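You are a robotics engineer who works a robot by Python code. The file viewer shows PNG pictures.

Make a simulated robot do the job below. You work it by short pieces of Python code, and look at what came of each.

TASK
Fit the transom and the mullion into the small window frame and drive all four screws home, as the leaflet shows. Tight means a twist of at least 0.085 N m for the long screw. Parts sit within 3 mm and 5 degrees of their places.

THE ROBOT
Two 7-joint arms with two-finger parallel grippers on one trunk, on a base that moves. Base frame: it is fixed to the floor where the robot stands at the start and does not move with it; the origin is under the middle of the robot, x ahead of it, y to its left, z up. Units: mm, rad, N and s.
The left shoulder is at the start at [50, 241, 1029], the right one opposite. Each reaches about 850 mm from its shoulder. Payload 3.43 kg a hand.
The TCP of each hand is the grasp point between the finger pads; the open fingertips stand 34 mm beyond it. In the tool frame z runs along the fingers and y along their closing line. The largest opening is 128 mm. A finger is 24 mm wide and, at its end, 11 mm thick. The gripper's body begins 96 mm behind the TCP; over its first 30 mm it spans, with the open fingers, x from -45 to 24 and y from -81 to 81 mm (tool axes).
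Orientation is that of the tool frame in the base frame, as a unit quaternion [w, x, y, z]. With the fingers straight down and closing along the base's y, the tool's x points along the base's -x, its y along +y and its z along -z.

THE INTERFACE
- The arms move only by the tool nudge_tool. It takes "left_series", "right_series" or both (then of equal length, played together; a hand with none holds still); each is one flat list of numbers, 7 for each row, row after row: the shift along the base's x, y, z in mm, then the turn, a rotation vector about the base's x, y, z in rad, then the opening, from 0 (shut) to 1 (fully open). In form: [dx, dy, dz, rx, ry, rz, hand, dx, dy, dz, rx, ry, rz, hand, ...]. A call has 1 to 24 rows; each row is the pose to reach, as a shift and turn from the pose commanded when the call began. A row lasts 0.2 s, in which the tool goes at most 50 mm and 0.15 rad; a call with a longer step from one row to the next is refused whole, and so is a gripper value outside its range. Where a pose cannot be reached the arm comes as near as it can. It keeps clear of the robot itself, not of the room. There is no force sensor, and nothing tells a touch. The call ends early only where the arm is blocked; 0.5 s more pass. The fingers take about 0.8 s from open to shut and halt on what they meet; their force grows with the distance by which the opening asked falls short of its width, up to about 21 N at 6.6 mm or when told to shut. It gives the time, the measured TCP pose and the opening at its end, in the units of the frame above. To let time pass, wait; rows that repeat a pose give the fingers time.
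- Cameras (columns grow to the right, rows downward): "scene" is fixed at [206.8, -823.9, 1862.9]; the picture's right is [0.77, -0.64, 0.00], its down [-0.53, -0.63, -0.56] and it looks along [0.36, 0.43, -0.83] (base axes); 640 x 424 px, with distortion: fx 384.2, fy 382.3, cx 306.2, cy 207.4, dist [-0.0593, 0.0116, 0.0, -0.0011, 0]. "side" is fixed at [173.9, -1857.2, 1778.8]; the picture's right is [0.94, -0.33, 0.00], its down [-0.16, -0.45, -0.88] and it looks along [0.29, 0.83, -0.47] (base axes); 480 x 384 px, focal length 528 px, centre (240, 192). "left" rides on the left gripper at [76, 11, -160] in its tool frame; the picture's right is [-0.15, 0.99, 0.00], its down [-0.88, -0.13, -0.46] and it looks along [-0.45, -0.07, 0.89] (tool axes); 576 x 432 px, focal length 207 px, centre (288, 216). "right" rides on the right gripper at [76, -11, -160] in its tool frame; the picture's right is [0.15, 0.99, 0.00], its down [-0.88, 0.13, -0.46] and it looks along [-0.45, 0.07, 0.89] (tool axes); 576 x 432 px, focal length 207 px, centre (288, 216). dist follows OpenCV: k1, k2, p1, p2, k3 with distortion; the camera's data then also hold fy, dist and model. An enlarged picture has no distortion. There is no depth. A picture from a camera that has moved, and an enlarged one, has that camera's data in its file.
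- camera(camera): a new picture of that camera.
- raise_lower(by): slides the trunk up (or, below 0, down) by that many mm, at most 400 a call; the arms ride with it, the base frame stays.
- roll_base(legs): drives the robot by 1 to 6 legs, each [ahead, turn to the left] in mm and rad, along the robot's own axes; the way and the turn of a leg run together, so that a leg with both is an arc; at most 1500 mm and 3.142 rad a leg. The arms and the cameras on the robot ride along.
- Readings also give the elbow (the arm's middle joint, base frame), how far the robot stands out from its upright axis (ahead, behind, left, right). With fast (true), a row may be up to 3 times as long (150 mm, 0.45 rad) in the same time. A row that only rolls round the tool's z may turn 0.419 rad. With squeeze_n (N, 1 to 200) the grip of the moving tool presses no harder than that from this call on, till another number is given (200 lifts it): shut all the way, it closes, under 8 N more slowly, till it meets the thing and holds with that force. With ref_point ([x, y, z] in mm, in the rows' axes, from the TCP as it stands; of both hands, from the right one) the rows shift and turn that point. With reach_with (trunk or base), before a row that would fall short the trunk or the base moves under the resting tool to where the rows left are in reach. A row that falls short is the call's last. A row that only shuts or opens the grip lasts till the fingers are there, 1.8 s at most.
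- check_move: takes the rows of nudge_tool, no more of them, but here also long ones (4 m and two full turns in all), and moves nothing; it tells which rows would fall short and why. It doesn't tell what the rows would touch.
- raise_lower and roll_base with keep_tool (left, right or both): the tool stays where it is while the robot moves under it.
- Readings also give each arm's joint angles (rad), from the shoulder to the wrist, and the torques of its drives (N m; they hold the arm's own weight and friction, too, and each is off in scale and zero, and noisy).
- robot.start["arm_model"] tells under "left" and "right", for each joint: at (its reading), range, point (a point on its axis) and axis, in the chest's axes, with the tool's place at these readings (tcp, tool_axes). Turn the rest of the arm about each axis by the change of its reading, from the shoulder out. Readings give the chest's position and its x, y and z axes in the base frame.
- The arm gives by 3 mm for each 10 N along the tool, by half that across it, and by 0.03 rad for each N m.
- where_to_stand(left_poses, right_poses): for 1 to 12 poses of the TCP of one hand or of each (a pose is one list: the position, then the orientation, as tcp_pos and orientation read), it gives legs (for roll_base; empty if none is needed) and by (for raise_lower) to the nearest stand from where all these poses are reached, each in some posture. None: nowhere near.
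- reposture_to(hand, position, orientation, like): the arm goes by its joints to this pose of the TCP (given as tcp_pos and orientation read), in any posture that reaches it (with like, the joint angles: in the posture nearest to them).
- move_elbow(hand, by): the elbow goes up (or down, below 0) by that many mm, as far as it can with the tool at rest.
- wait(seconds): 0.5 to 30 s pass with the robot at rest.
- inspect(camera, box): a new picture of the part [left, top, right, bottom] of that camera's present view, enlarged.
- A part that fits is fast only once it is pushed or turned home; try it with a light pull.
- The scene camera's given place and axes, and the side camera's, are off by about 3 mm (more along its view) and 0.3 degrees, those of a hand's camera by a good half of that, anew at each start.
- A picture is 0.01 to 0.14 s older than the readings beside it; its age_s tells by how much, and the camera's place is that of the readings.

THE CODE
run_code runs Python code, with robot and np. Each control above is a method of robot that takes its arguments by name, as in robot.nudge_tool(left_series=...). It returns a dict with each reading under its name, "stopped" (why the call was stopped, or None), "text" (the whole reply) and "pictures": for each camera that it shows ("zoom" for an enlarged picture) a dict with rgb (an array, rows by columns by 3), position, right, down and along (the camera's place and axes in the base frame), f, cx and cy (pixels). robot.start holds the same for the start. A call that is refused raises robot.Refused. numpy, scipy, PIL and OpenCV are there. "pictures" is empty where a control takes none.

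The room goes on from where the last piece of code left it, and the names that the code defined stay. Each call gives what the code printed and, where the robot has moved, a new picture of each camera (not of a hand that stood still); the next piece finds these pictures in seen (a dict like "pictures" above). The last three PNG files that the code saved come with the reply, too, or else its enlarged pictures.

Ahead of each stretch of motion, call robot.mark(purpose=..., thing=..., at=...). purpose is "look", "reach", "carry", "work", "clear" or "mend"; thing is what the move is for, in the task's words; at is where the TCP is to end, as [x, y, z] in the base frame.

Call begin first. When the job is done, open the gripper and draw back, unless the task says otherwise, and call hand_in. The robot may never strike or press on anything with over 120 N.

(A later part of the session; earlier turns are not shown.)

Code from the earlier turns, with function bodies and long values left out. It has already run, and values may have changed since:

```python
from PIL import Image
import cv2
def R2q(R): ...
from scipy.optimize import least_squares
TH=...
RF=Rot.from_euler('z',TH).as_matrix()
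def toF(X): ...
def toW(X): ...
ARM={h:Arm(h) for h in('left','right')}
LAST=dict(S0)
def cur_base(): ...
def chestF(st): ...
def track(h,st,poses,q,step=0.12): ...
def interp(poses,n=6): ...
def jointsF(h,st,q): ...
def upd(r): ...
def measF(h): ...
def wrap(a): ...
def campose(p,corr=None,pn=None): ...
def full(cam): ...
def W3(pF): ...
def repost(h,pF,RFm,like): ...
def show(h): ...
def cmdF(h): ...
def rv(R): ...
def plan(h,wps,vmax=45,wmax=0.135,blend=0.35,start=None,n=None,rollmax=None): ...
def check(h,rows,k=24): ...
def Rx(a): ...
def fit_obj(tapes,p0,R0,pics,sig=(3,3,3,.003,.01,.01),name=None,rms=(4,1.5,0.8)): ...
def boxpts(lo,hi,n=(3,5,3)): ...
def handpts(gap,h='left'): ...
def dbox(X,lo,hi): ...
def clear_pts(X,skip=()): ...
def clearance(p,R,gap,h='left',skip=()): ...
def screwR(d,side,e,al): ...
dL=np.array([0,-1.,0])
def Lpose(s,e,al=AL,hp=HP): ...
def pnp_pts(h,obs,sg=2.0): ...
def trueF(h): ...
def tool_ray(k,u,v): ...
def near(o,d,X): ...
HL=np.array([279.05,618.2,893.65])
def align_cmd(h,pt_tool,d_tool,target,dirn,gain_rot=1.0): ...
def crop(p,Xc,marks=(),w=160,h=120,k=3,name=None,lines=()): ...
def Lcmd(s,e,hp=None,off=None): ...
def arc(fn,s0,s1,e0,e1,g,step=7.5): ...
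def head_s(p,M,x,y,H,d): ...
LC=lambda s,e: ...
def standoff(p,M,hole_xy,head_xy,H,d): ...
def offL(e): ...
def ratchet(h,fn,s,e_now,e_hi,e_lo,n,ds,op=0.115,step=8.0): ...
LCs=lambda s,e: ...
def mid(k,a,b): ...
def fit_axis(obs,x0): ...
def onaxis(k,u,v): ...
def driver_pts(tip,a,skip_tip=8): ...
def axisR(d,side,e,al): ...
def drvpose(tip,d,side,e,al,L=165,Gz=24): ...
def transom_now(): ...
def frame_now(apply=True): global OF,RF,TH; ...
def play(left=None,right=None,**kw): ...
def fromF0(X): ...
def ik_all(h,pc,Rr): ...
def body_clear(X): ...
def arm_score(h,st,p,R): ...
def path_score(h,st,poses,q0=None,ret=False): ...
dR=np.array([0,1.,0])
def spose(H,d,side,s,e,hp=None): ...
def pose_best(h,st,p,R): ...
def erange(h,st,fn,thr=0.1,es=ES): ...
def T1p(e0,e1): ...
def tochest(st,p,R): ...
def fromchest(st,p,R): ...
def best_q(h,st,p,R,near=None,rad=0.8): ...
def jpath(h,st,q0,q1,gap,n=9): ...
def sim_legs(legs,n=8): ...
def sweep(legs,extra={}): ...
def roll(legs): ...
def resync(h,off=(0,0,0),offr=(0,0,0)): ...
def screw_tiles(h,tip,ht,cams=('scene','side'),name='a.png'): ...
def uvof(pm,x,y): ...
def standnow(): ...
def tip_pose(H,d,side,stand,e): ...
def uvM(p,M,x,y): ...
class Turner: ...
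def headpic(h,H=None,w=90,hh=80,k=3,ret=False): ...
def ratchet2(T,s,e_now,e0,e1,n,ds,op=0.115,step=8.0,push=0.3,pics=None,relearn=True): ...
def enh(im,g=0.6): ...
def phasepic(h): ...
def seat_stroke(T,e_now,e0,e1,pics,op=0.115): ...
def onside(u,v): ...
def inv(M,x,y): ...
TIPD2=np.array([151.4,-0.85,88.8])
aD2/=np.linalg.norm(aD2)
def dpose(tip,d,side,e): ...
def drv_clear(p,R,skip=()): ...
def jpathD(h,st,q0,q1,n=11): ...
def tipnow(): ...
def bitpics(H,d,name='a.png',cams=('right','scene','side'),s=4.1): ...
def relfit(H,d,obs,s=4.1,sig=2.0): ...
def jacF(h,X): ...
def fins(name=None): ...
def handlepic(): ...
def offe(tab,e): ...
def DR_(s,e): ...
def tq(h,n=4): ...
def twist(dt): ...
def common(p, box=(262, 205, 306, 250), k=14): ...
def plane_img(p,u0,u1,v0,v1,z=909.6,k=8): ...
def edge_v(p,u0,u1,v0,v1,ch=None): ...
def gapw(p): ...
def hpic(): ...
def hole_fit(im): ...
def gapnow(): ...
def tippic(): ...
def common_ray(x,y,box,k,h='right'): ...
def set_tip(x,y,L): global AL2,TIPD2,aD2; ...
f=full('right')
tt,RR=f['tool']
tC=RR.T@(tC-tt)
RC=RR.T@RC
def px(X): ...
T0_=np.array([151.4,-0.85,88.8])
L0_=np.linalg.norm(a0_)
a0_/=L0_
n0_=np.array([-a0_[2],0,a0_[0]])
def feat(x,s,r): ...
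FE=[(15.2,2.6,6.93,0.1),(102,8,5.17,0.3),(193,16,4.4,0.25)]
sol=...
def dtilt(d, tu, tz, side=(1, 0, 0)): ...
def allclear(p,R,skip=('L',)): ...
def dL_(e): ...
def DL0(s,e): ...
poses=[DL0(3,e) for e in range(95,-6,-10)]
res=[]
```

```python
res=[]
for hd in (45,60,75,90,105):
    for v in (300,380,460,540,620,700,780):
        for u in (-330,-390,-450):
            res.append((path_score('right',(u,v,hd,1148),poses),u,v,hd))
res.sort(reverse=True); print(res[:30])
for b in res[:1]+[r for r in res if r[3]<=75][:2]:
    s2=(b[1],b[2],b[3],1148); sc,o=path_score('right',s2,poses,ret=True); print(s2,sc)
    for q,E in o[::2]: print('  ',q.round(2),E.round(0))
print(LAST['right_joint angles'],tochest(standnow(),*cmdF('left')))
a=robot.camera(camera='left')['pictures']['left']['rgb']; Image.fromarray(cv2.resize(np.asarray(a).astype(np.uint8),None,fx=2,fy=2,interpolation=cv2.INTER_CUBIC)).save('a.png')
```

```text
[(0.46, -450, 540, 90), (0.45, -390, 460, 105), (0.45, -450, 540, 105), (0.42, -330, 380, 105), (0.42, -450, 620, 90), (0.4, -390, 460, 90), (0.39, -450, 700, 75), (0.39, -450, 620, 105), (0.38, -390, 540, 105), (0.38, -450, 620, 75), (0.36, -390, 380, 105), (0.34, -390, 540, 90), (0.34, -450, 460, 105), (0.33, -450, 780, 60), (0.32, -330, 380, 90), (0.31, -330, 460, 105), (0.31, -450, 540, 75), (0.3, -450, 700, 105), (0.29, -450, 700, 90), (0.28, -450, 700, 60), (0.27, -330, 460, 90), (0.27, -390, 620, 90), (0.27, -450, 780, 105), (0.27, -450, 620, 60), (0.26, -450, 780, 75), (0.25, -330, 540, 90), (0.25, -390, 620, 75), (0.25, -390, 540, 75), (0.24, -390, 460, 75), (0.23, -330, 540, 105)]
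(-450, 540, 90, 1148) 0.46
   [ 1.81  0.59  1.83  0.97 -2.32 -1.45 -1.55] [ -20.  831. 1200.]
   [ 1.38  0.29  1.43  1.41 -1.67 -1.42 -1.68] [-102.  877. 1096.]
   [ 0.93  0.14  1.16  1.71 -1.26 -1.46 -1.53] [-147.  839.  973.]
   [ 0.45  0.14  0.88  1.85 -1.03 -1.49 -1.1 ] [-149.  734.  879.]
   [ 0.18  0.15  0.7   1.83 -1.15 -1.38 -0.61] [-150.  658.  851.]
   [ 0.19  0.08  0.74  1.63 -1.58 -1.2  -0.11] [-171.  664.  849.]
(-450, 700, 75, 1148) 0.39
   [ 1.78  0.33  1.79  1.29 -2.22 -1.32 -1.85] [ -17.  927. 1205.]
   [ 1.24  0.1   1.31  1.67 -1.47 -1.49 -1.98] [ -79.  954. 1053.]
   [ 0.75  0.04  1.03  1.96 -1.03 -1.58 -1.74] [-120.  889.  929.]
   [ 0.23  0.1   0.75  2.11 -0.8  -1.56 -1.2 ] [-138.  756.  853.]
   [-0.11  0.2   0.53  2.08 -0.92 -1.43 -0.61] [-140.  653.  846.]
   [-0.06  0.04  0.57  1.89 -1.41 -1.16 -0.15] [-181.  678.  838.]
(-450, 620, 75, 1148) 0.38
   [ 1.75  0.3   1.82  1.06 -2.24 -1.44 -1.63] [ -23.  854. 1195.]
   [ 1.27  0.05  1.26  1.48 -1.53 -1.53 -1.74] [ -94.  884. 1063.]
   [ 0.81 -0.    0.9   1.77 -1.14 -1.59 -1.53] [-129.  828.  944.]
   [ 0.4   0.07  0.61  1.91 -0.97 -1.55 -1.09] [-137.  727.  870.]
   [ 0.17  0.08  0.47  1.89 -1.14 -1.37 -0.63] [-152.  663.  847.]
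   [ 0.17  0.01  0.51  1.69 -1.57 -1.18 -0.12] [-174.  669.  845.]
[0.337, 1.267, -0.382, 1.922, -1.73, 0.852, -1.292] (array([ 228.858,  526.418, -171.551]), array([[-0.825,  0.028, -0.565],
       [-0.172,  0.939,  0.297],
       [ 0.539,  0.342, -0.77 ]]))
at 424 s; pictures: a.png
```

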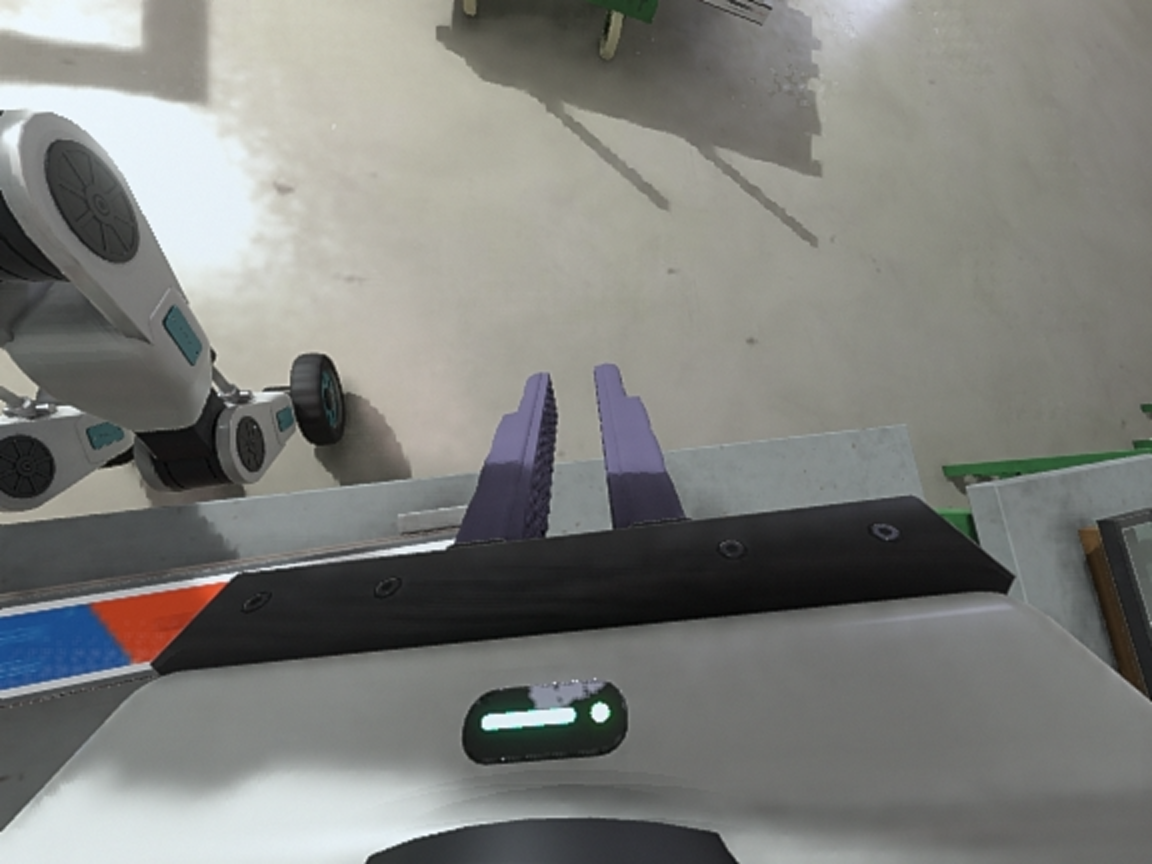

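```python
fl=full('left'); 
for (x,y) in ((305,28),(235,8)):
    t,R=campose(fl); d=R@np.array([(x-fl['cx'])/fl['f'],(y-fl['cy'])/fl['f'],1]); print('cart wheel',toF(t-d*t[2]/d[2]).round(0))
def arm_clear(h,st,q):
    P=jointsF(h,st,q); c,Rc=chestF(st); t,R=ARM[h].fk(q)[:2]; W=Rc@(t-236*R[:,2])+c; E=P[3]; S=P[1]
    X=np.array([E*(1-f)+W*f for f in(0,.25,.5,.75)]+[E*0.6+S*0.4]); d=clear_pts(X); return min((round(d[0]-55),d[1]),(round(float(body_clear((X-c)@Rc).min())-42),'body'))
def tscore(h,st,poses,q,verbose=False):
    tr=track(h,st,poses,np.array(q)); rg=ARM[h].rg
    if len(tr)<len(poses) or tr[-1][1]>3e-3: return -9,0,None
    m=min(min(np.minimum(q-rg[:,0],rg[:,1]-q).min(),abs(q[5])*0.7+0.05,(q[3]-0.25)*0.8) for q,e in tr); cl=min(arm_clear(h,st,q) for q,e in tr)
    if verbose:
        for q,e in tr[::verbose]: print('   ',q.round(2),arm_clear(h,st,q))
    return round(float(m),2),cl,tr[-1][0]
es=list(range(50,96,5))+list(range(95,-1,-5))+list(range(0,96,5))+list(range(95,-1,-5)); PS=[DL0(3,e) for e in es]
out=[]
for s2 in [(u,v,hd,1148) for u in (-330,-390,-450,-510) for v in (460,540,620,700,780,860) for hd in (45,60,75,90)]:
    if path_score('right',s2,poses)<0.2: continue
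    q,m=best_q('right',s2,*PS[0],near=[0.9,0.1,1.1,1.7,-1.2,-1.5,-1.5],rad=1.0)
    m,cl,_=tscore('right',s2,PS,q); out.append((m,cl,s2))
out.sort(key=lambda x:-x[0])
for o in out[:20]: print(o)
```

```text
cart wheel [-1512.  1243.     0.]
cart wheel [-1570.   764.     0.]
(0.14, (49, 'block'), (-510, 620, 90, 1148))
(0.13, (17, 'body'), (-510, 700, 75, 1148))
(0.1, (-8, 'body'), (-510, 860, 45, 1148))
(0.08, (35, 'body'), (-450, 540, 90, 1148))
(0.07, (24, 'body'), (-450, 540, 75, 1148))
(0.07, (6, 'body'), (-510, 860, 60, 1148))
(0.05, (62, 'block'), (-510, 780, 90, 1148))
(0.05, (40, 'body'), (-510, 860, 75, 1148))
(0.04, (27, 'body'), (-390, 460, 90, 1148))
(0.04, (52, 'body'), (-510, 700, 90, 1148))
(0.04, (62, 'block'), (-510, 860, 90, 1148))
(0.03, (-6, 'body'), (-330, 460, 90, 1148))
(0.03, (-50, 'body'), (-330, 540, 90, 1148))
(0.03, (18, 'body'), (-390, 460, 75, 1148))
(0.03, (-11, 'body'), (-390, 540, 75, 1148))
(0.03, (-10, 'body'), (-390, 540, 90, 1148))
(0.03, (-51, 'body'), (-390, 620, 75, 1148))
(0.03, (-46, 'body'), (-390, 620, 90, 1148))
(0.03, (-51, 'body'), (-390, 700, 75, 1148))
(0.03, (-54, 'body'), (-390, 780, 60, 1148))
at 424 s; pictures: none, as the robot has not moved
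```

```python
s2=(-510,620,90,1148); q,m=best_q('right',s2,*PS[0],near=[0.9,0.1,1.1,1.7,-1.2,-1.5,-1.5],rad=1.0); print(tscore('right',s2,PS,q,4))
es=list(range(50,94,6))+list(range(93,-1,-6))+[0]+list(range(0,94,6))+[93]; PS=[DL0(3,e) for e in es]
out=[]
for s2 in [(u,v,hd,z) for u in (-450,-510,-570) for v in (540,640,740,840,940) for hd in (30,45,60,75,90) for z in (1148,1230)]:
    if path_score('right',s2,poses[::2])<0.2: continue
    Q,m,E=arm_score('right',s2,*PS[0]); 
    for b in range(4):
        ok=np.where(m[b]>0.25)[0]
        if len(ok)==0 or Q[b,ok[0],5]>0: continue
        for i in ok[[len(ok)//4,len(ok)//2,3*len(ok)//4]]:
            mm,cl,_=tscore('right',s2,PS,Q[b,i])
            if mm>0: out.append((min(mm,cl[0]/150),mm,cl,s2,Q[b,i].round(2)))
out.sort(key=lambda x:-x[0])
for o in out[:20]: print(o)
```

```text
[ 0.81  0.3   1.28  1.74 -1.06 -1.37 -1.65] (118, 'body')
    [ 0.97  0.53  1.25  1.43 -1.17 -1.63 -1.77] (155, 'body')
    [ 1.12  0.79  1.22  0.96 -1.26 -1.83 -1.78] (132, 'leaf')
    [ 1.08  0.72  1.23  1.1  -1.25 -1.79 -1.79] (143, 'leaf')
    [ 0.94  0.47  1.26  1.52 -1.15 -1.57 -1.75] (146, 'body')
    [ 0.78  0.24  1.29  1.79 -1.04 -1.29 -1.6 ] (108, 'body')
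    [ 0.6   0.05  1.31  1.88 -1.04 -0.94 -1.28] (71, 'body')
    [ 0.5  -0.04  1.33  1.78 -1.44 -0.62 -0.62] (54, 'body')
    [ 0.58 -0.05  1.38  1.83 -1.31 -0.61 -0.87] (52, 'body')
    [ 0.72  0.08  1.36  1.87 -1.05 -0.96 -1.43] (78, 'body')
    [ 0.9   0.28  1.33  1.74 -1.12 -1.3  -1.69] (116, 'body')
    [ 1.05  0.51  1.3   1.43 -1.26 -1.56 -1.8 ] (153, 'body')
    [ 1.19  0.77  1.27  0.96 -1.36 -1.78 -1.79] (133, 'leaf')
    [ 1.16  0.7   1.28  1.1  -1.35 -1.73 -1.81] (145, 'leaf')
    [ 1.02  0.45  1.31  1.52 -1.23 -1.49 -1.78] (144, 'body')
    [ 0.86  0.22  1.34  1.79 -1.09 -1.21 -1.65] (106, 'body')
    [ 0.69  0.03  1.37  1.88 -1.07 -0.86 -1.33] (69, 'body')
    [ 0.59 -0.06  1.41  1.78 -1.49 -0.53 -0.63] (50, 'body')
(0.14, (49, 'block'), array([ 0.542, -0.045,  1.376,  1.726, -1.688, -0.541, -0.353]))
(0.33, 0.33, (72, 'block'), (-510, 840, 90, 1148), array([ 1.02,  0.62,  1.77,  1.93, -0.82, -1.17, -2.47]))
(0.33, 0.33, (97, 'block'), (-510, 940, 60, 1230), array([ 0.29,  1.89, -1.1 ,  1.82,  0.75, -0.94,  0.23]))
(0.32, 0.32, (94, 'block'), (-510, 940, 60, 1148), array([ 0.32,  2.1 , -1.02,  1.91,  0.96, -0.94,  0.07]))
(0.29, 0.29, (105, 'block'), (-510, 740, 90, 1230), array([ 0.35,  2.07, -1.51,  1.82,  0.92, -0.83,  0.54]))
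(0.26, 0.26, (103, 'block'), (-510, 740, 90, 1148), array([ 0.52,  2.28, -1.46,  1.91,  1.08, -0.93,  0.25]))
(0.25, 0.25, (101, 'block'), (-510, 840, 75, 1230), array([ 0.2 ,  2.02, -1.24,  1.86,  0.82, -0.86,  0.48]))
(0.25, 0.25, (102, 'block'), (-510, 840, 75, 1230), array([ 1.19,  2.01, -1.82,  1.86,  0.71, -1.16,  0.12]))
(0.25, 0.25, (109, 'block'), (-510, 940, 75, 1230), array([ 0.51,  2.12, -1.69,  1.85,  0.63, -0.69,  0.49]))
(0.24, 0.24, (98, 'block'), (-510, 840, 75, 1148), array([ 0.57,  2.18, -1.31,  1.95,  0.98, -1.02,  0.15]))
(0.24, 0.24, (89, 'block'), (-510, 940, 60, 1148), array([ 1.25,  1.96, -1.55,  1.91,  0.8 , -1.28, -0.24]))
(0.23, 0.23, (98, 'block'), (-510, 740, 90, 1148), array([ 0.95,  2.27, -1.58,  1.91,  0.97, -1.18,  0.08]))
(0.23, 0.23, (92, 'block'), (-510, 840, 75, 1148), array([ 1.21,  2.14, -1.59,  1.95,  0.84, -1.31, -0.1 ]))
(0.22, 0.22, (42, 'body'), (-510, 840, 75, 1148), array([ 1.34,  0.24,  1.65,  1.95, -1.  , -0.95, -2.45]))
(0.22, 0.22, (76, 'block'), (-510, 940, 75, 1148), array([ 1.07,  0.48,  1.68,  1.93, -0.76, -1.21, -2.56]))
(0.21, 0.21, (97, 'block'), (-510, 640, 90, 1230), array([ 0.88,  1.87, -1.56,  1.69,  0.93, -1.25,  0.27]))
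(0.21, 0.21, (36, 'body'), (-510, 840, 75, 1148), array([ 0.9 ,  0.25,  1.45,  1.95, -0.84, -1.3 , -2.16]))
(0.2, 0.2, (55, 'body'), (-450, 840, 90, 1148), array([ 0.86,  0.48,  1.79,  2.17, -0.71, -1.36, -2.46]))
(0.2, 0.2, (68, 'block'), (-450, 940, 30, 1230), array([ 0.85,  1.04, -1.06,  1.72,  0.45, -1.53, -0.29]))
(0.2, 0.2, (91, 'block'), (-510, 740, 90, 1148), array([ 1.28,  2.28, -1.68,  1.91,  0.87, -1.35, -0.05]))
(0.2, 0.2, (73, 'block'), (-510, 840, 60, 1148), array([ 0.06,  1.88, -0.52,  1.85,  0.97, -1.27,  0.05]))
at 424 s; pictures: none, as the robot has not moved
```

```python
out=[]
for s2 in [(u,v,hd,1148) for u in (-430,-470,-510) for v in (800,880,960,1040) for hd in (20,35,50,65)]:
    if path_score('right',s2,poses[::2])<0.15: continue
    Q,m,E=arm_score('right',s2,*PS[0]); 
    for b in range(4):
        ok=np.where(m[b]>0.25)[0]
        if len(ok)==0: continue
        for i in ok[::max(1,len(ok)//4)]:
            if Q[b,i,5]>0 or Q[b,i,2]>0: continue
            mm,cl,_=tscore('right',s2,PS,Q[b,i])
            if mm>0: out.append((min(mm,cl[0]/150),mm,cl,s2,Q[b,i].round(2)))
out.sort(key=lambda x:-x[0])
for o in out[:14]: print(o)
print(tscore('right',out[0][3],PS,out[0][4],3))
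```

```text
(0.44, 0.44, (94, 'block'), (-510, 1040, 50, 1148), array([ 0.23,  2.06, -0.92,  1.81,  0.95, -0.82, -0.07]))
(0.35, 0.35, (99, 'block'), (-510, 960, 65, 1148), array([ 0.6 ,  2.19, -1.35,  1.92,  0.92, -0.88,  0.02]))
(0.32, 0.32, (95, 'block'), (-470, 1040, 50, 1148), array([ 0.47,  2.08, -1.1 ,  1.98,  0.86, -0.92, -0.03]))
(0.31, 0.31, (69, 'block'), (-430, 1040, 35, 1148), array([-0.14,  1.84, -0.24,  2.01,  0.83, -1.19, -0.1 ]))
(0.29, 0.29, (85, 'block'), (-510, 960, 50, 1148), array([ 1.7 ,  1.72, -1.86,  1.83,  0.74, -1.38, -0.34]))
(0.29, 0.29, (90, 'block'), (-510, 960, 65, 1148), array([ 1.22,  2.15, -1.61,  1.92,  0.82, -1.16, -0.25]))
(0.27, 0.27, (94, 'block'), (-470, 960, 65, 1148), array([ 1.  ,  2.24, -1.54,  2.08,  0.81, -1.1 , -0.07]))
(0.27, 0.27, (81, 'block'), (-510, 960, 50, 1148), array([ 0.03,  1.94, -0.55,  1.83,  0.95, -1.07, -0.04]))
(0.26, 0.26, (95, 'block'), (-430, 1040, 50, 1148), array([ 0.56,  2.15, -1.2 ,  2.13,  0.79, -0.96,  0.05]))
(0.26, 0.26, (91, 'block'), (-430, 1040, 50, 1148), array([ 1.14,  2.08, -1.51,  2.13,  0.75, -1.18, -0.2 ]))
(0.26, 0.26, (96, 'block'), (-510, 1040, 65, 1148), array([ 0.79,  2.29, -1.59,  1.85,  0.89, -0.72, -0.13]))
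(0.25, 0.25, (71, 'block'), (-430, 960, 20, 1148), array([ 1.54,  0.93, -1.7 ,  1.73,  0.76, -1.5 , -0.22]))
(0.25, 0.25, (82, 'block'), (-470, 960, 50, 1148), array([-0.02,  2.09, -0.62,  2.  ,  0.94, -1.  ,  0.15]))
(0.25, 0.25, (99, 'block'), (-470, 960, 65, 1148), array([ 0.64,  2.26, -1.4 ,  2.08,  0.84, -0.93,  0.12]))
    [ 0.23  2.06 -0.92  1.81  0.95 -0.82 -0.07] (218, 'body')
    [ 0.09  2.   -0.67  1.54  1.48 -0.99 -0.7 ] (218, 'leaf')
    [-0.32  1.83 -0.08  1.15  1.61 -1.38 -1.13] (168, 'leaf')
    [-0.37  1.8   0.02  1.12  1.57 -1.43 -1.15] (164, 'leaf')
    [ 0.24  1.91 -0.7   1.52  1.4  -1.1  -0.74] (215, 'leaf')
    [ 0.3   2.03 -0.94  1.8   0.98 -0.86 -0.14] (220, 'body')
    [ 0.39  1.99 -1.15  1.95  0.38 -0.97  0.45] (201, 'block')
    [ 0.42  1.85 -1.31  1.96 -0.04 -1.27  0.84] (142, 'block')
    [ 0.41  1.69 -1.35  1.86 -0.2  -1.51  1.04] (94, 'block')
    [ 0.42  1.82 -1.33  1.95 -0.08 -1.32  0.89] (133, 'block')
    [ 0.42  1.97 -1.19  1.97  0.3  -1.02  0.52] (192, 'block')
    [ 0.32  2.03 -0.98  1.84  0.87 -0.86 -0.03] (220, 'body')
    [ 0.19  1.97 -0.73  1.58  1.4  -1.   -0.65] (223, 'body')
    [-0.16  1.74 -0.09  1.2   1.45 -1.45 -1.09] (172, 'leaf')
(0.44, (94, 'block'), array([-0.711,  1.847,  0.299,  0.952,  1.666, -1.494, -1.285]))
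at 424 s; pictures: none, as the robot has not moved
```

```python
S2=(-510,1040,50,1148); st=standnow(); resync('right')
# carry pose, given in frame coordinates at the new stand
pcar,Rcar=dpose([40,700,1020],dL,[1,0,0],50); pch,Rch=tochest(S2,pcar,Rcar); print(pch.round(0))
qc,m=best_q('right',S2,pcar,Rcar,near=[0.23,2.06,-0.92,1.81,0.95,-0.82,-0.07],rad=0.8); print(qc.round(2),m)
q0=np.array(LAST['right_joint angles']); jpathD('right',st,q0,qc)
```

```text
[ 214. -520. -111.]
[ 0.31  2.64 -0.54  2.63  1.37 -1.16  0.27] -5.180001366700277
[280. -35. 892.] [ 0.    1.   -0.01] el [-150. -418. 1060.] ((85.0, 'table'), (110.4, 'table')) (33.9, 'R')
[ 286.   -8. 1002.] [0.11 0.94 0.32] el [-164. -429. 1098.] ((137.9, 'R'), (163.0, 'table')) (88.8, 'R')
[ 305.  -17. 1102.] [0.28 0.76 0.59] el [-177. -435. 1138.] ((143.2, 'R'), (171.2, 'R')) (148.0, 'R')
[ 337.  -60. 1175.] [0.47 0.48 0.74] el [-191. -434. 1177.] ((171.5, 'R'), (195.6, 'R')) (177.6, 'R')
[ 371. -134. 1209.] [0.65 0.12 0.75] el [-205. -428. 1217.] ((212.2, 'R'), (232.3, 'R')) (203.5, 'R')
[ 389. -231. 1201.] [ 0.74 -0.27  0.62] el [-218. -417. 1255.] ((250.2, 'R'), (267.9, 'R')) (231.6, 'R')
[ 370. -338. 1159.] [ 0.67 -0.62  0.4 ] el [-230. -400. 1292.] ((284.2, 'table'), (288.4, 'table')) (261.0, 'R')
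[ 301. -439. 1101.] [ 0.43 -0.89  0.17] el [-242. -378. 1326.] ((261.6, 'table'), (275.2, 'table')) (270.9, 'table')
[ 179. -515. 1047.] [ 0.05 -1.    0.01] el [-252. -351. 1357.] ((235.6, 'table'), (254.8, 'table')) (249.1, 'table')
[  18. -547. 1016.] [-0.39 -0.92 -0.05] el [-261. -320. 1384.] ((216.0, 'table'), (239.8, 'table')) (228.7, 'table')
[-155. -523. 1020.] [-0.75 -0.66 -0.  ] el [-269. -285. 1407.] ((211.3, 'table'), (237.0, 'table')) (223.2, 'table')
at 424 s; pictures: none, as the robot has not moved
```

```python
def legs3(u,v,hdeg,turn_deg):
    """turn in place, go straight, end with an arc of turn_deg"""
    x,y,h=cur_base(); t=toW([u,v,0])[:2]; H=TH+np.radians(hdeg); dl=np.radians(turn_deg); h1=H-dl
    a=np.array([np.cos(h1),np.sin(h1)]); b=np.array([np.cos(h1+dl/2),np.sin(h1+dl/2)])*np.sin(dl/2)/(dl/2)
    L=np.linalg.solve(np.stack([a,b],1),t-[x,y]); return [[0.0,float(wrap(h1-h))],[float(L[0]),0.0],[float(L[1]),float(dl)]]
for tp in ([110,640,1030],[130,660,1040],[130,700,1040],[100,600,1040],[150,640,1040]):
    pcar,Rcar=dpose(tp,dL,[1,0,0],50); qc,m=best_q('right',S2,pcar,Rcar,near=[0.23,2.06,-0.92,1.81,0.95,-0.82,-0.07],rad=0.8); print(tp,tochest(S2,pcar,Rcar)[0].round(0),qc.round(2),round(m,2),allclear(pcar,Rcar,()))
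for tr_ in (-60,-65,-70): print(tr_,np.round(legs3(*S2[:3],tr_),2))
```

```text
[110, 640, 1030] [ 214. -612. -101.] [ 0.64  2.44 -0.85  2.4   1.21 -1.26 -0.1 ] 0.07 (120.5, 'L')
[130, 660, 1040] [ 242. -614.  -91.] [ 0.63  2.32 -0.75  2.32  1.23 -1.38 -0.13] 0.15 (135.7, 'L')
[130, 700, 1040] [ 272. -589.  -91.] [ 0.41  2.3  -0.54  2.31  1.3  -1.4  -0.02] 0.16 (153.5, 'L')
[100, 600, 1040] [ 176. -630.  -91.] [ 1.    2.44 -1.03  2.4   1.16 -1.38 -0.33] 0.05 (127.5, 'L')
[150, 640, 1040] [ 239. -643.  -91.] [ 0.74  2.27 -0.84  2.24  1.18 -1.39 -0.24] 0.22 (130.2, 'L')
-60 [[  0.     1.9 ]
 [817.42   0.  ]
 [169.62  -1.05]]
-65 [[  0.     1.99]
 [689.33   0.  ]
 [322.53  -1.13]]
-70 [[  0.     2.08]
 [577.67   0.  ]
 [456.88  -1.22]]
at 424 s; pictures: none, as the robot has not moved
```

```python
pcar,Rcar=dpose([135,680,1045],dL,[1,0,0],50); qc,m=best_q('right',S2,pcar,Rcar,near=[0.4,2.25,-0.7,2.25,1.2,-1.3,-0.1],rad=0.5); print(qc.round(2),m)
pnow,Rnow=fromchest(st,*tochest(S2,pcar,Rcar)); print(pnow.round(0))
plift,Rlift=dpose([280,-65,960],dR,[1,0,0],50)
rowsR=plan('right',[(plift,Rlift,0.0)]); tr=track('right',st,[(r[0],r[1]) for r in rowsR],q0)
jpathD('right',st,tr[-1][0],qc)
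legs=legs3(*S2[:3],-65); worst={}
for s in sim_legs(legs):
    p,R=fromchest((*s[:3],1148),*tochest(S2,pcar,Rcar)); c=allclear(p,R,())
    worst['h']=min(worst.get('h',(1e9,)),c); worst['arm']=min(worst.get('arm',(1e9,)),arm_clear('right',(*s[:3],1148),qc))
    tp=p+R@TIPD2
    if tp[1]>1050: worst['umax beyond']=max(worst.get('umax beyond',-1e9),round(max(tp[0],p[0]))); worst['vmax']=max(worst.get('vmax',0),round(max(tp[1],p[1])))
print(worst)
```

```text
[ 0.48  2.34 -0.63  2.29  1.29 -1.35 -0.08] 0.2147533856107904
[  11. -486. 1062.]
[280. -65. 960.] [0. 1. 0.] el [-154. -426. 1090.] ((151.6, 'table'), (177.0, 'table')) (80.7, 'R')
[ 297.  -36. 1070.] [0.09 0.94 0.33] el [-166. -432. 1117.] ((187.2, 'R'), (215.2, 'R')) (160.5, 'R')
[ 323.  -50. 1175.] [0.22 0.76 0.62] el [-178. -435. 1144.] ((209.2, 'R'), (233.8, 'R')) (221.7, 'R')
[ 357. -108. 1258.] [0.37 0.46 0.81] el [-191. -435. 1171.] ((253.5, 'R'), (270.9, 'R')) (257.1, 'R')
[ 390. -202. 1304.] [0.49 0.08 0.87] el [-204. -432. 1198.] ((307.7, 'R'), (318.9, 'R')) (297.3, 'R')
[ 404. -320. 1306.] [ 0.53 -0.31  0.79] el [-218. -427. 1224.] ((360.7, 'R'), (353.0, 'table')) (340.6, 'R')
[ 382. -443. 1267.] [ 0.45 -0.66  0.6 ] el [-231. -418. 1250.] ((362.5, 'table'), (340.5, 'table')) (355.5, 'table')
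[ 314. -551. 1202.] [ 0.24 -0.9   0.36] el [-245. -407. 1274.] ((332.7, 'table'), (325.3, 'table')) (335.8, 'table')
[ 199. -622. 1130.] [-0.08 -0.99  0.15] el [-258. -393. 1297.] ((294.7, 'table'), (307.3, 'table')) (304.9, 'table')
[  51. -642. 1072.] [-0.44 -0.9   0.02] el [-271. -377. 1319.] ((259.1, 'table'), (279.1, 'table')) (272.2, 'table')
[-108. -608. 1045.] [-0.75 -0.66 -0.  ] el [-284. -358. 1339.] ((236.3, 'table'), (261.9, 'table')) (248.2, 'table')
{'h': (106.6, 'L'), 'arm': (188, 'body'), 'umax beyond': 119, 'vmax': 1231}
at 424 s; pictures: none, as the robot has not moved
```

```python
robot.mark(purpose='carry',thing='screwdriver to the left side screw',at=W3(pcar))
r=play(right=rowsR); r=repost('right',pnow,Rnow,qc); show('right')
legs=legs3(*S2[:3],-65); sweep(legs,{'right':driver_pts(TIPD2,aD2,0)})
```

```text
Traceback (most recent call last):
  File "code153", line 3, in <module>
    r=play(right=rowsR); r=repost('right',pnow,Rnow,qc); show('right')
                           ~~~~~~^^^^^^^^^^^^^^^^^^^^^^
  File "code25", line 4, in repost
    r=upd(robot.reposture_to(hand=h,position=W3(pF),orientation=R2q(RF@RFm),like=[float(a) for a in like]))
          ~~~~~~~~~~~~~~~~~~^^^^^^^^^^^^^^^^^^^^^^^^^^^^^^^^^^^^^^^^^^^^^^^^^^^^^^^^^^^^^^^^^^^^^^^^^^^^^^
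Refused: it found no way there; nothing moved
at 425 s; pictures: scene, right, side
```

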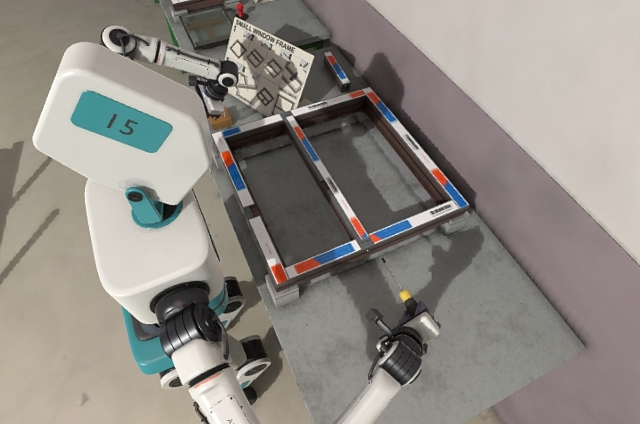

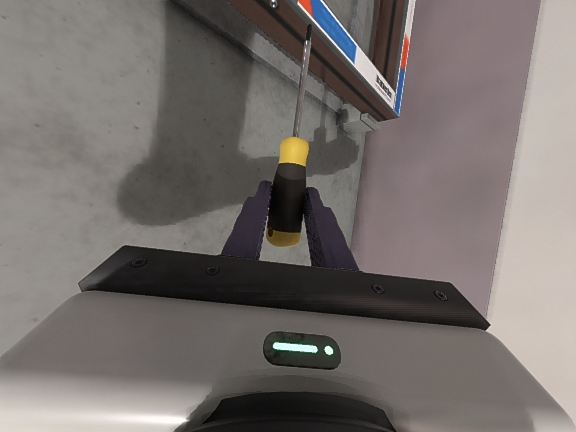

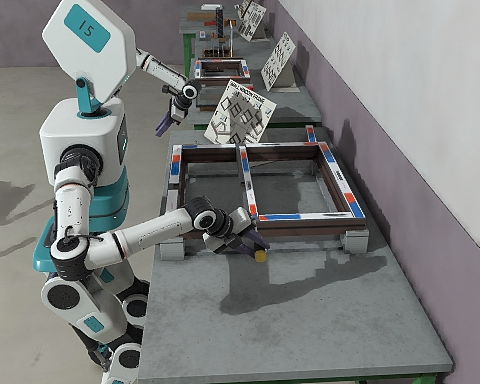

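```python
show('right'); st=standnow(); q0=np.array(LAST['right_joint angles']); c_,Rc2=chestF(st)
def fkF(h,st,q):
    c,Rc=chestF(st); t,R=ARM[h].fk(q)[:2]; return Rc@t+c,Rc@R
def dev(h,st,q0,q1):
    P=np.array([fkF(h,st,q0*(1-s)+q1*s)[0] for s in np.linspace(0,1,15)]); d=P[-1]-P[0]; d/=np.linalg.norm(d); E=P-P[0]; E=E-np.outer(E@d,d); return round(float(np.linalg.norm(E,axis=1).max())),round(float(min(P[0,2],P[-1,2])-P[:,2].min()))
print(dev('right',st,q0,qc))
for fr in (0.6,0.7,0.8):
    qm=q0+(qc-q0)*fr; print(fr,qm.round(2),dev('right',st,q0,qm),dev('right',st,qm,qc),fkF('right',st,qm)[0].round(0))
```

```text
right t=425.3 pos [ 261.9 -235.2  975.7] gap 33.0 q [ 0.39  1.38 -0.28  1.9  -1.52  0.95 -1.36] elbow [-160. -428. 1098.] | meas-cmd [-4.  0. -1.] [ 0.006  0.003 -0.002] tq [8.78, 8.78, 7.62, 0.59, 0.19, -1.04, 0.02] chest [184.9, -282.0, 1147.8]
(201, 0)
0.6 [ 0.44  1.96 -0.49  2.13  0.17 -0.43 -0.59] (107, 0) (57, 0) [ 284. -337. 1171.]
0.7 [ 0.45  2.05 -0.52  2.17  0.45 -0.66 -0.47] (141, 0) (35, 0) [ 252. -399. 1148.]
0.8 [ 0.46  2.15 -0.56  2.21  0.73 -0.89 -0.34] (170, 0) (17, 0) [ 194. -451. 1115.]
at 425 s; pictures: none, as the robot has not moved
```

```python
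for tp,e in (([135,680,1080],50),([150,700,1080],50),([140,680,1070],42),([140,680,1070],58)):
    pcar,Rcar=dpose(tp,dL,[1,0,0],e); qc,m=best_q('right',S2,pcar,Rcar,near=[0.4,2.25,-0.7,2.25,1.2,-1.3,-0.1],rad=0.5); print(tp,e,qc.round(2),round(m,2),dev('right',st,q0,qc))
```

```text
[135, 680, 1080] 50 [ 0.62  2.27 -0.56  2.25  1.33 -1.52 -0.21] 0.25 (246, 0)
[150, 700, 1080] 50 [ 0.51  2.21 -0.46  2.19  1.32 -1.55 -0.19] 0.31 (245, 0)
[140, 680, 1070] 42 [ 0.52  2.37 -0.63  2.36  1.18 -1.36  0.02] 0.15 (205, 0)
[140, 680, 1070] 58 [ 0.61  2.17 -0.52  2.12  1.4  -1.61 -0.35] 0.33 (259, 0)
at 425 s; pictures: none, as the robot has not moved
```

```python
for tp,e in (([135,680,1020],50),([140,680,1030],44),([150,680,1030],42),([150,670,1020],46)):
    pcar,Rcar=dpose(tp,dL,[1,0,0],e); qc,m=best_q('right',S2,pcar,Rcar,near=[0.4,2.25,-0.7,2.25,1.2,-1.2,-0.1],rad=0.5); print(tp,e,qc.round(2),round(m,2),dev('right',st,q0,qc))
pcar,Rcar=dpose([150,670,1020],dL,[1,0,0],46); qc,m=best_q('right',S2,pcar,Rcar,near=[0.4,2.25,-0.7,2.25,1.2,-1.2,-0.1],rad=0.5)
pnow,Rnow=fromchest(st,*tochest(S2,pcar,Rcar))
if dev('right',st,q0,qc)[0]<185:
    r=repost('right',pnow,Rnow,qc); show('right')
    legs=legs3(*S2[:3],-65); sweep(legs,{'right':driver_pts(TIPD2,aD2,0)})
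```

```text
[135, 680, 1020] 50 [ 0.39  2.35 -0.66  2.31  1.24 -1.27  0.01] 0.19 (170, 0)
[140, 680, 1030] 44 [ 0.48  2.3  -0.7   2.37  1.09 -1.36  0.09] 0.13 (182, 0)
[150, 680, 1030] 42 [ 0.47  2.28 -0.71  2.35  1.04 -1.36  0.12] 0.14 (177, 0)
[150, 670, 1020] 46 [ 0.49  2.28 -0.74  2.31  1.1  -1.32  0.03] 0.19 (174, 0)
Traceback (most recent call last):
  File "code156", line 7, in <module>
    r=repost('right',pnow,Rnow,qc); show('right')
  File "code25", line 4, in repost
    r=upd(robot.reposture_to(hand=h,position=W3(pF),orientation=R2q(RF@RFm),like=[float(a) for a in like]))
          ~~~~~~~~~~~~~~~~~~^^^^^^^^^^^^^^^^^^^^^^^^^^^^^^^^^^^^^^^^^^^^^^^^^^^^^^^^^^^^^^^^^^^^^^^^^^^^^^
Refused: it found no way there; nothing moved
at 425 s; pictures: scene, side
```

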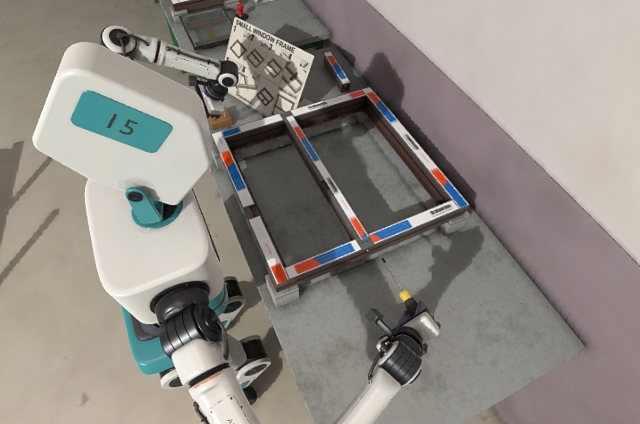

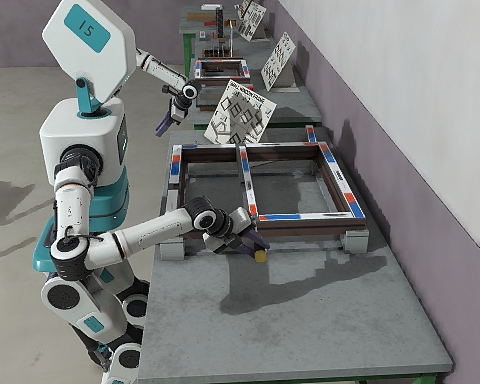

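```python
resync('right')
rowsJ=[(*fkF('right',st,q0+(qc-q0)*s),0.0) for s in np.linspace(0,1,25)[1:]]
check('right',rowsJ); check('right',[(pnow,Rnow,0.0)])
tr=track('right',st,[(r[0],r[1]) for r in rowsJ],q0)
for q,e in tr: print(q.round(2),round(e,4))
print(robot.where_to_stand(right_poses=[W3(pnow)+list(R2q(RF@Rnow))])['text'])
```

```text
check right right hand would fall short: row 20 (row 20: joint 7 at its end (1 is at the shoulder); short by 7.0 mm and 1.204 rad; another posture of the arm reaches the last pose; with reach_with the robot looks for a place from which the rows are in reach)
check right every row is in reach
[ 0.35  1.4  -0.24  1.91 -1.43  0.88 -1.3 ] 0.0001
[ 0.31  1.41 -0.2   1.93 -1.35  0.81 -1.23] 0.0001
[ 0.26  1.43 -0.15  1.95 -1.26  0.73 -1.15] 0.0001
[ 0.19  1.47 -0.1   1.97 -1.17  0.63 -1.07] 0.0
[ 0.06  1.51  0.01  1.98 -1.07  0.53 -1.01] 0.0001
[-0.12  1.5   0.21  2.   -1.07  0.47 -0.86] 0.0001
[-0.18  1.46  0.3   2.02 -1.15  0.44 -0.65] 0.0
[-0.25  1.44  0.39  2.04 -1.25  0.39 -0.42] 0.0
[-0.33  1.43  0.48  2.05 -1.41  0.35 -0.12] 0.0
[-0.38  1.41  0.55  2.07 -1.65  0.33  0.26] 0.0
[-0.38  1.38  0.57  2.09 -1.91  0.36  0.63] 0.0
[-0.32  1.33  0.55  2.1  -2.11  0.45  0.93] 0.0
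[-0.25  1.27  0.54  2.12 -2.24  0.57  1.14] 0.0
[-0.2   1.21  0.53  2.14 -2.34  0.7   1.31] 0.0
[-0.17  1.16  0.54  2.16 -2.42  0.84  1.45] 0.0
[-0.15  1.12  0.56  2.17 -2.49  0.98  1.58] 0.0
[-0.14  1.09  0.59  2.19 -2.55  1.12  1.69] 0.0
[-0.14  1.06  0.61  2.21 -2.6   1.27  1.8 ] 0.0
[-0.14  1.03  0.64  2.23 -2.65  1.42  1.89] 0.0
[-0.15  1.02  0.67  2.24 -2.69  1.57  1.98] 0.0
[-0.16  1.    0.7   2.26 -2.73  1.72  2.05] 0.0001
[-0.18  0.99  0.74  2.28 -2.77  1.88  2.12] 0.0001
[-0.41  1.08  0.89  2.3  -2.68  1.98  2.33] 0.0
[-1.06  1.19  1.36  2.31 -2.44  1.97  2.67] 0.0001
legs: []
by: 0.0
at 425 s; pictures: scene, side
```

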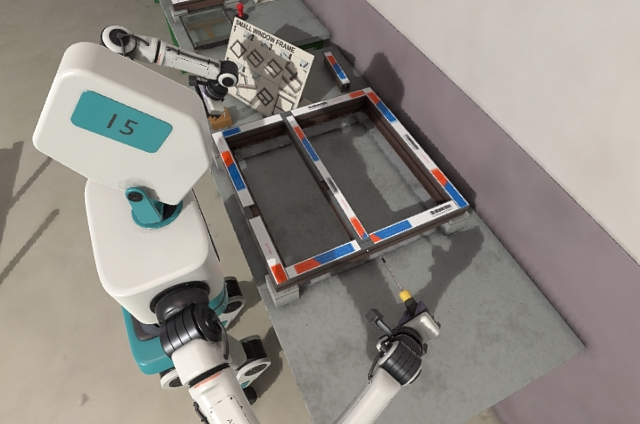

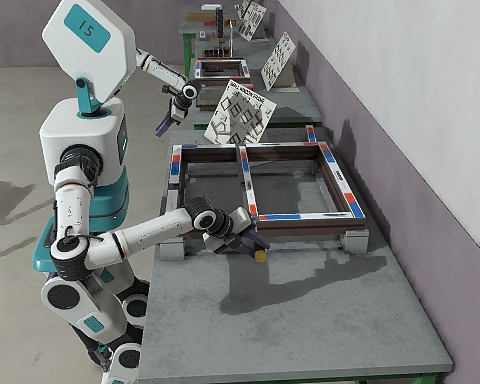

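```python
rowsD=plan('right',[(pnow,Rnow,0.0)])
tr=track('right',st,[(r[0],r[1]) for r in rowsD],q0)
for r,(q,e) in zip(rowsD,tr): print((r[0]+r[1]@TIPD2).round(0),q.round(2),round(e,4),allclear(r[0],r[1],()))
print(tscore('right',S2,interp([(pcar,Rcar),PS[0]],8)+PS,tr[-1][0],3))
```

```text
[272. -68. 958.] [ 0.41  1.38 -0.29  1.88 -1.51  0.99 -1.39] 0.0 (82.1, 'R')
[252. -78. 951.] [ 0.44  1.38 -0.29  1.86 -1.48  1.07 -1.48] 0.0001 (86.9, 'R')
[221. -96. 940.] [ 0.5   1.39 -0.29  1.82 -1.45  1.21 -1.6 ] 0.0 (99.4, 'R')
[ 190. -117.  930.] [ 0.56  1.38 -0.31  1.79 -1.45  1.34 -1.71] 0.0001 (117.5, 'R')
[ 160. -141.  922.] [ 0.63  1.37 -0.33  1.77 -1.47  1.48 -1.82] 0.0 (140.0, 'R')
[ 130. -167.  915.] [ 0.69  1.36 -0.35  1.75 -1.5   1.6  -1.92] 0.0 (133.8, 'table')
[ 101. -196.  910.] [ 0.74  1.35 -0.37  1.73 -1.54  1.71 -2.02] 0.0 (128.9, 'table')
[  73. -227.  907.] [ 0.79  1.35 -0.39  1.73 -1.58  1.81 -2.12] 0.0 (126.0, 'table')
[  46. -259.  905.] [ 0.82  1.35 -0.42  1.74 -1.62  1.89 -2.23] 0.0001 (125.0, 'table')
[  21. -293.  906.] [ 0.85  1.37 -0.44  1.76 -1.67  1.95 -2.33] 0.0001 (126.0, 'table')
[  -1. -329.  910.] [ 0.91  1.41 -0.53  1.79 -1.69  1.98 -2.44] 0.0 (129.1, 'table')
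[ -22. -364.  915.] [ 1.08  1.47 -0.73  1.83 -1.71  1.98 -2.54] 0.0001 (134.4, 'table')
[ -41. -400.  922.] [ 1.37  1.52 -1.05  1.88 -1.75  1.98 -2.64] 0.0001 (141.7, 'table')
[ -57. -437.  932.] [ 2.48  1.55 -2.19  1.93 -1.79  1.98 -2.74] 0.0001 (151.5, 'table')
[ -71. -472.  943.] [ 2.79  1.54 -2.54  1.95 -1.87  1.98 -2.85] 0.0446 (164.3, 'table')
(-9, 0, None)
at 425 s; pictures: none, as the robot has not moved
```

```python
qm=q0+(qc-q0)*0.6; pm,Rm=fkF('right',st,qm); print(qm.round(2),pm.round(0))
try:
    r=repost('right',pm,Rm,qm); show('right')
    r=repost('right',pnow,Rnow,qc); show('right')
    legs=legs3(*S2[:3],-65); sweep(legs,{'right':driver_pts(TIPD2,aD2,0)})
except robot.Refused as ex: print('refused',ex)
```

```text
[ 0.45  1.92 -0.56  2.15  0.05 -0.41 -0.52] [ 283. -329. 1140.]
refused it found no way there; nothing moved
at 425 s; pictures: scene, side
```

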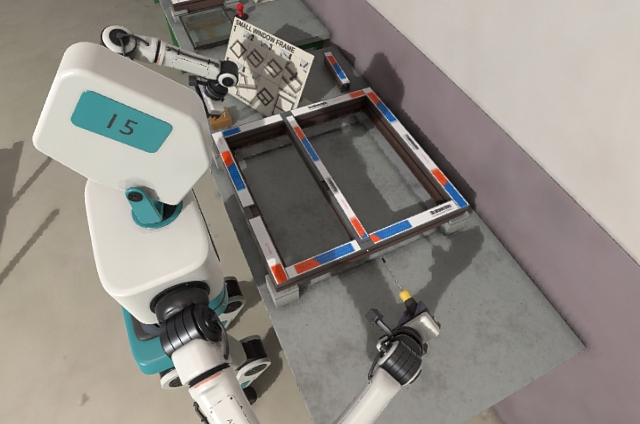

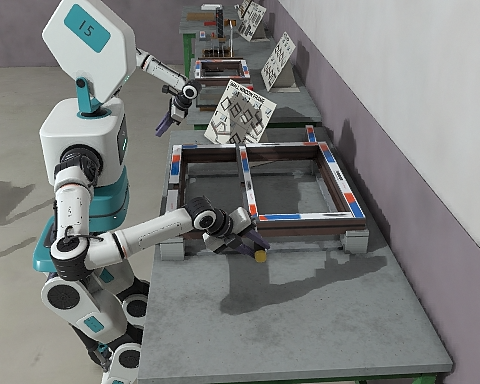

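```python
out=[]
for s2 in [(u,v,hd,1148) for u in (-270,-350,-430,-510) for v in (400,520,640,760,880,1000,1120) for hd in (-20,0,20,40,60,80,100,120)]:
    o=arm_score('right',s2,*PS[0])
    if o is None or arm_score('right',s2,*DL0(3,93)) is None: continue
    if path_score('right',s2,poses[::2])<0.1: continue
    Q,m,E=o
    for b in range(4):
        ok=np.where(m[b]>0.15)[0]
        if len(ok)==0: continue
        for i in ok[::max(1,len(ok)//3)]:
            if Q[b,i,5]<0 or Q[b,i,4]>0.3: continue
            mm,cl,_=tscore('right',s2,PS,Q[b,i])
            if mm>0: out.append((min(mm,cl[0]/150),mm,cl,s2,Q[b,i].round(2)))
out.sort(key=lambda x:-x[0])
for o in out[:14]: print(o)
```

```text
(0.06, 0.06, (112, 'block'), (-430, 640, 120, 1148), array([-0.04,  2.33, -1.99,  2.01, -2.42,  0.25, -1.9 ]))
(0.03, 0.03, (31, 'body'), (-430, 1120, 80, 1148), array([-0.94,  0.13,  1.83,  1.86, -2.48,  1.34,  1.66]))
(0.03, 0.03, (28, 'body'), (-510, 640, 80, 1148), array([ 2.09,  0.26,  2.18,  1.71, -0.06,  0.21,  2.48]))
(0.03, 0.03, (37, 'body'), (-510, 760, 60, 1148), array([ 2.12,  0.07,  2.37,  1.73, -0.43,  0.16,  2.74]))
(0.03, 0.03, (60, 'block'), (-510, 1120, 80, 1148), array([-0.96,  0.37,  1.78,  1.58, -2.52,  1.27,  1.67]))
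at 425 s; pictures: none, as the robot has not moved
```

```python
def nullv(h,q):
    t,R=ARM[h].fk(q)[:2]; J=[]
    for i in range(7):
        dq=q.copy(); dq[i]+=1e-5; t2,R2=ARM[h].fk(dq)[:2]; J.append(np.r_[(t2-t)/1e-5/300,rv(R2@R.T)/1e-5])
    return np.linalg.svd(np.array(J).T)[2][-1]
qa=q0.copy(); qa[5]=-0.7; qa[1]=1.7; qa[3]=2.05
jpathD('right',st,q0,qa,6); print(); jpathD('right',st,qa,qc,8); print(dev('right',st,q0,qa),dev('right',st,qa,qc))
```

```text
[277. -65. 960.] [0.   1.   0.01] el [-159. -428. 1096.] ((151.0, 'table'), (176.5, 'table')) (80.8, 'R')
[ 324.  -61. 1049.] [0.03 1.   0.09] el [-166. -432. 1114.] ((224.2, 'table'), (238.4, 'table')) (150.6, 'R')
[ 341.  -60. 1150.] [0.02 0.99 0.17] el [-173. -434. 1132.] ((273.0, 'R'), (286.3, 'R')) (245.1, 'R')
[ 325.  -61. 1253.] [-0.04  0.97  0.24] el [-181. -435. 1150.] ((341.7, 'R'), (322.0, 'R')) (344.4, 'R')
[ 279.  -64. 1348.] [-0.13  0.95  0.3 ] el [-188. -435. 1169.] ((411.7, 'R'), (353.8, 'R')) (424.2, 'wall')
[ 206.  -71. 1426.] [-0.25  0.92  0.32] el [-196. -434. 1187.] ((470.7, 'wall'), (365.9, 'R')) (474.1, 'wall')

[ 206.  -71. 1426.] [-0.25  0.92  0.32] el [-196. -434. 1187.] ((470.7, 'wall'), (365.9, 'R')) (474.1, 'wall')
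[ 222. -164. 1485.] [-0.25  0.66  0.71] el [-206. -430. 1209.] ((459.4, 'wall'), (374.3, 'table')) (459.2, 'wall')
[ 252. -290. 1498.] [-0.14  0.26  0.95] el [-217. -425. 1231.] ((449.4, 'wall'), (372.1, 'table')) (449.1, 'wall')
[ 268. -429. 1454.] [-0.04 -0.19  0.98] el [-229. -418. 1252.] ((450.3, 'wall'), (370.2, 'table')) (453.9, 'wall')
[ 243. -556. 1360.] [-0.03 -0.58  0.81] el [-241. -408. 1272.] ((420.4, 'table'), (367.9, 'table')) (408.1, 'table')
[ 165. -644. 1237.] [-0.18 -0.83  0.52] el [-254. -398. 1291.] ((345.0, 'table'), (324.5, 'table')) (340.4, 'table')
[  41. -671. 1115.] [-0.45 -0.86  0.22] el [-266. -385. 1308.] ((271.8, 'table'), (282.1, 'table')) (277.3, 'table')
[-106. -626. 1020.] [-0.75 -0.66 -0.  ] el [-279. -370. 1325.] ((211.3, 'table'), (234.1, 'table')) (223.4, 'table')
(69, 0) (138, 0)
at 425 s; pictures: none, as the robot has not moved
```

```python
p_,R_=measF('right')
try:
    r=robot.reposture_to(hand='right',position=W3(p_),orientation=R2q(RF@R_),like=[float(a) for a in q0]); upd(r); print(r['text'][:200]); show('right')
except robot.Refused as ex: print('refused',ex)
print(R2q(RF@R_),LAST['right_orientation'])
```

```text
t: 425.9
left_tcp_pos: [536.9, 173.0, 976.1]
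left_orientation: [-0.269, 0.078, 0.938, 0.205]
left_finger_gap: 20.4
left_joint angles: [-0.192, 2.093, -0.154, 1.936, 1.833, -1.758, 0.377]
left_joint to
right t=425.9 pos [ 262.  -236.   975.9] gap 33.0 q [ 0.38  1.39 -0.28  1.9  -1.52  0.94 -1.36] elbow [-158. -431. 1097.] | meas-cmd [-1.2 -0.8 -0.7] [ 0.002 -0.002  0.001] tq [7.98, 9.3, 7.59, 0.44, 0.3, -1.0, -0.02] chest [184.9, -282.0, 1147.8]
[0.14502117463735845, 0.6911009080994115, 0.6090889334769055, 0.3610527175454235] [0.146, 0.691, 0.608, 0.362]
at 426 s; pictures: scene, side
```

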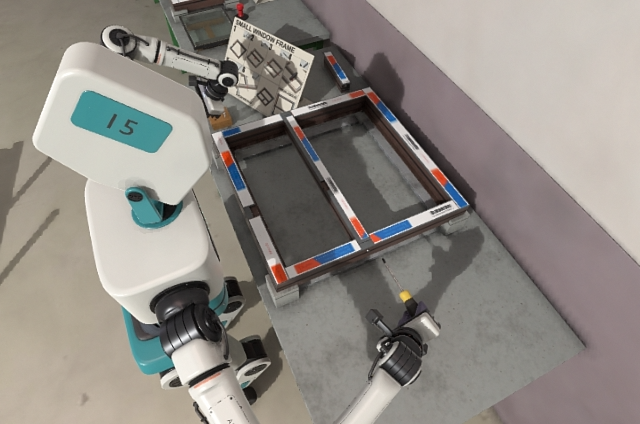

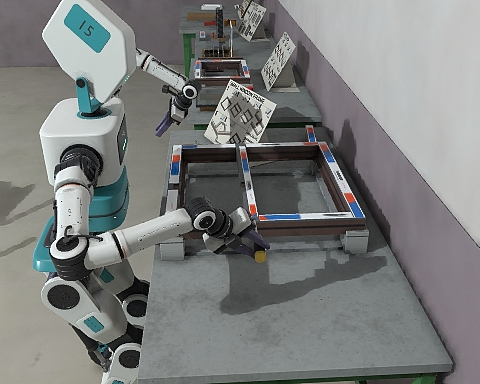

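```python
def flow(h,q,qg,W=np.ones(7),n=400,h_=0.02,stop=None):
    P=[q.copy()]
    for i in range(n):
        nv=nullv(h,q); d=W*(qg-q); d=d-nv*(nv@d); L=np.linalg.norm(d)
        if L<0.01 or (stop and stop(q)): break
        q=q+d*min(1,h_/L); P.append(q.copy())
    return np.array(P)
q0=np.array(LAST['right_joint angles']); st=standnow()
P=flow('right',q0,qc)
for q in list(P[::15])+[P[-1]]:
    p,R=fkF('right',st,q); print(q.round(2),p.round(0),(p+R@TIPD2).round(0),allclear(p,R,()))
```

```text
[ 0.38  1.39 -0.28  1.9  -1.52  0.94 -1.36] [ 262. -236.  976.] [277. -66. 960.] (81.6, 'R')
[ 0.31  1.41 -0.19  1.93 -1.33  0.8  -1.22] [ 263. -201. 1018.] [ 292.  -35. 1052.] (143.4, 'R')
[ 0.24  1.41 -0.11  1.97 -1.17  0.67 -1.04] [ 264. -172. 1065.] [ 308.  -28. 1148.] (186.2, 'R')
[ 0.22  1.4  -0.05  2.01 -1.05  0.53 -0.82] [ 264. -152. 1114.] [ 326.  -46. 1235.] (211.8, 'R')
[ 0.23  1.41 -0.04  2.05 -0.95  0.39 -0.58] [ 265. -142. 1155.] [ 345.  -82. 1295.] (236.5, 'R')
[ 0.24  1.45 -0.07  2.09 -0.86  0.22 -0.36] [ 269. -144. 1185.] [ 366. -128. 1326.] (263.3, 'R')
[ 0.24  1.54 -0.12  2.12 -0.74  0.04 -0.18] [ 277. -157. 1202.] [ 387. -183. 1331.] (285.9, 'R')
[ 0.24  1.64 -0.17  2.14 -0.59 -0.15 -0.05] [ 286. -183. 1207.] [ 403. -245. 1316.] (304.4, 'R')
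[ 0.24  1.76 -0.23  2.17 -0.42 -0.33  0.05] [ 294. -220. 1202.] [ 409. -317. 1285.] (322.0, 'R')
[ 0.24  1.88 -0.3   2.19 -0.23 -0.5   0.13] [ 295. -268. 1188.] [ 395. -396. 1244.] (331.9, 'table')
[ 0.25  1.99 -0.37  2.21 -0.03 -0.66  0.19] [ 284. -326. 1168.] [ 355. -479. 1198.] (322.3, 'table')
[ 0.26  2.11 -0.44  2.24  0.19 -0.8   0.24] [ 254. -387. 1144.] [ 286. -555. 1153.] (310.4, 'table')
[ 0.27  2.22 -0.52  2.26  0.42 -0.93  0.27] [ 204. -445. 1118.] [ 189. -616. 1114.] (298.7, 'table')
[ 0.27  2.33 -0.59  2.28  0.67 -1.02  0.29] [ 136. -490. 1093.] [  74. -649. 1080.] (272.4, 'table')
[ 0.28  2.42 -0.67  2.3   0.93 -1.09  0.25] [  59. -513. 1065.] [ -43. -650. 1049.] (243.7, 'table')
[ 0.28  2.47 -0.73  2.31  1.14 -1.09  0.16] [   8. -508. 1036.] [-112. -630. 1020.] (212.0, 'table')
at 426 s; pictures: none, as the robot has not moved
```

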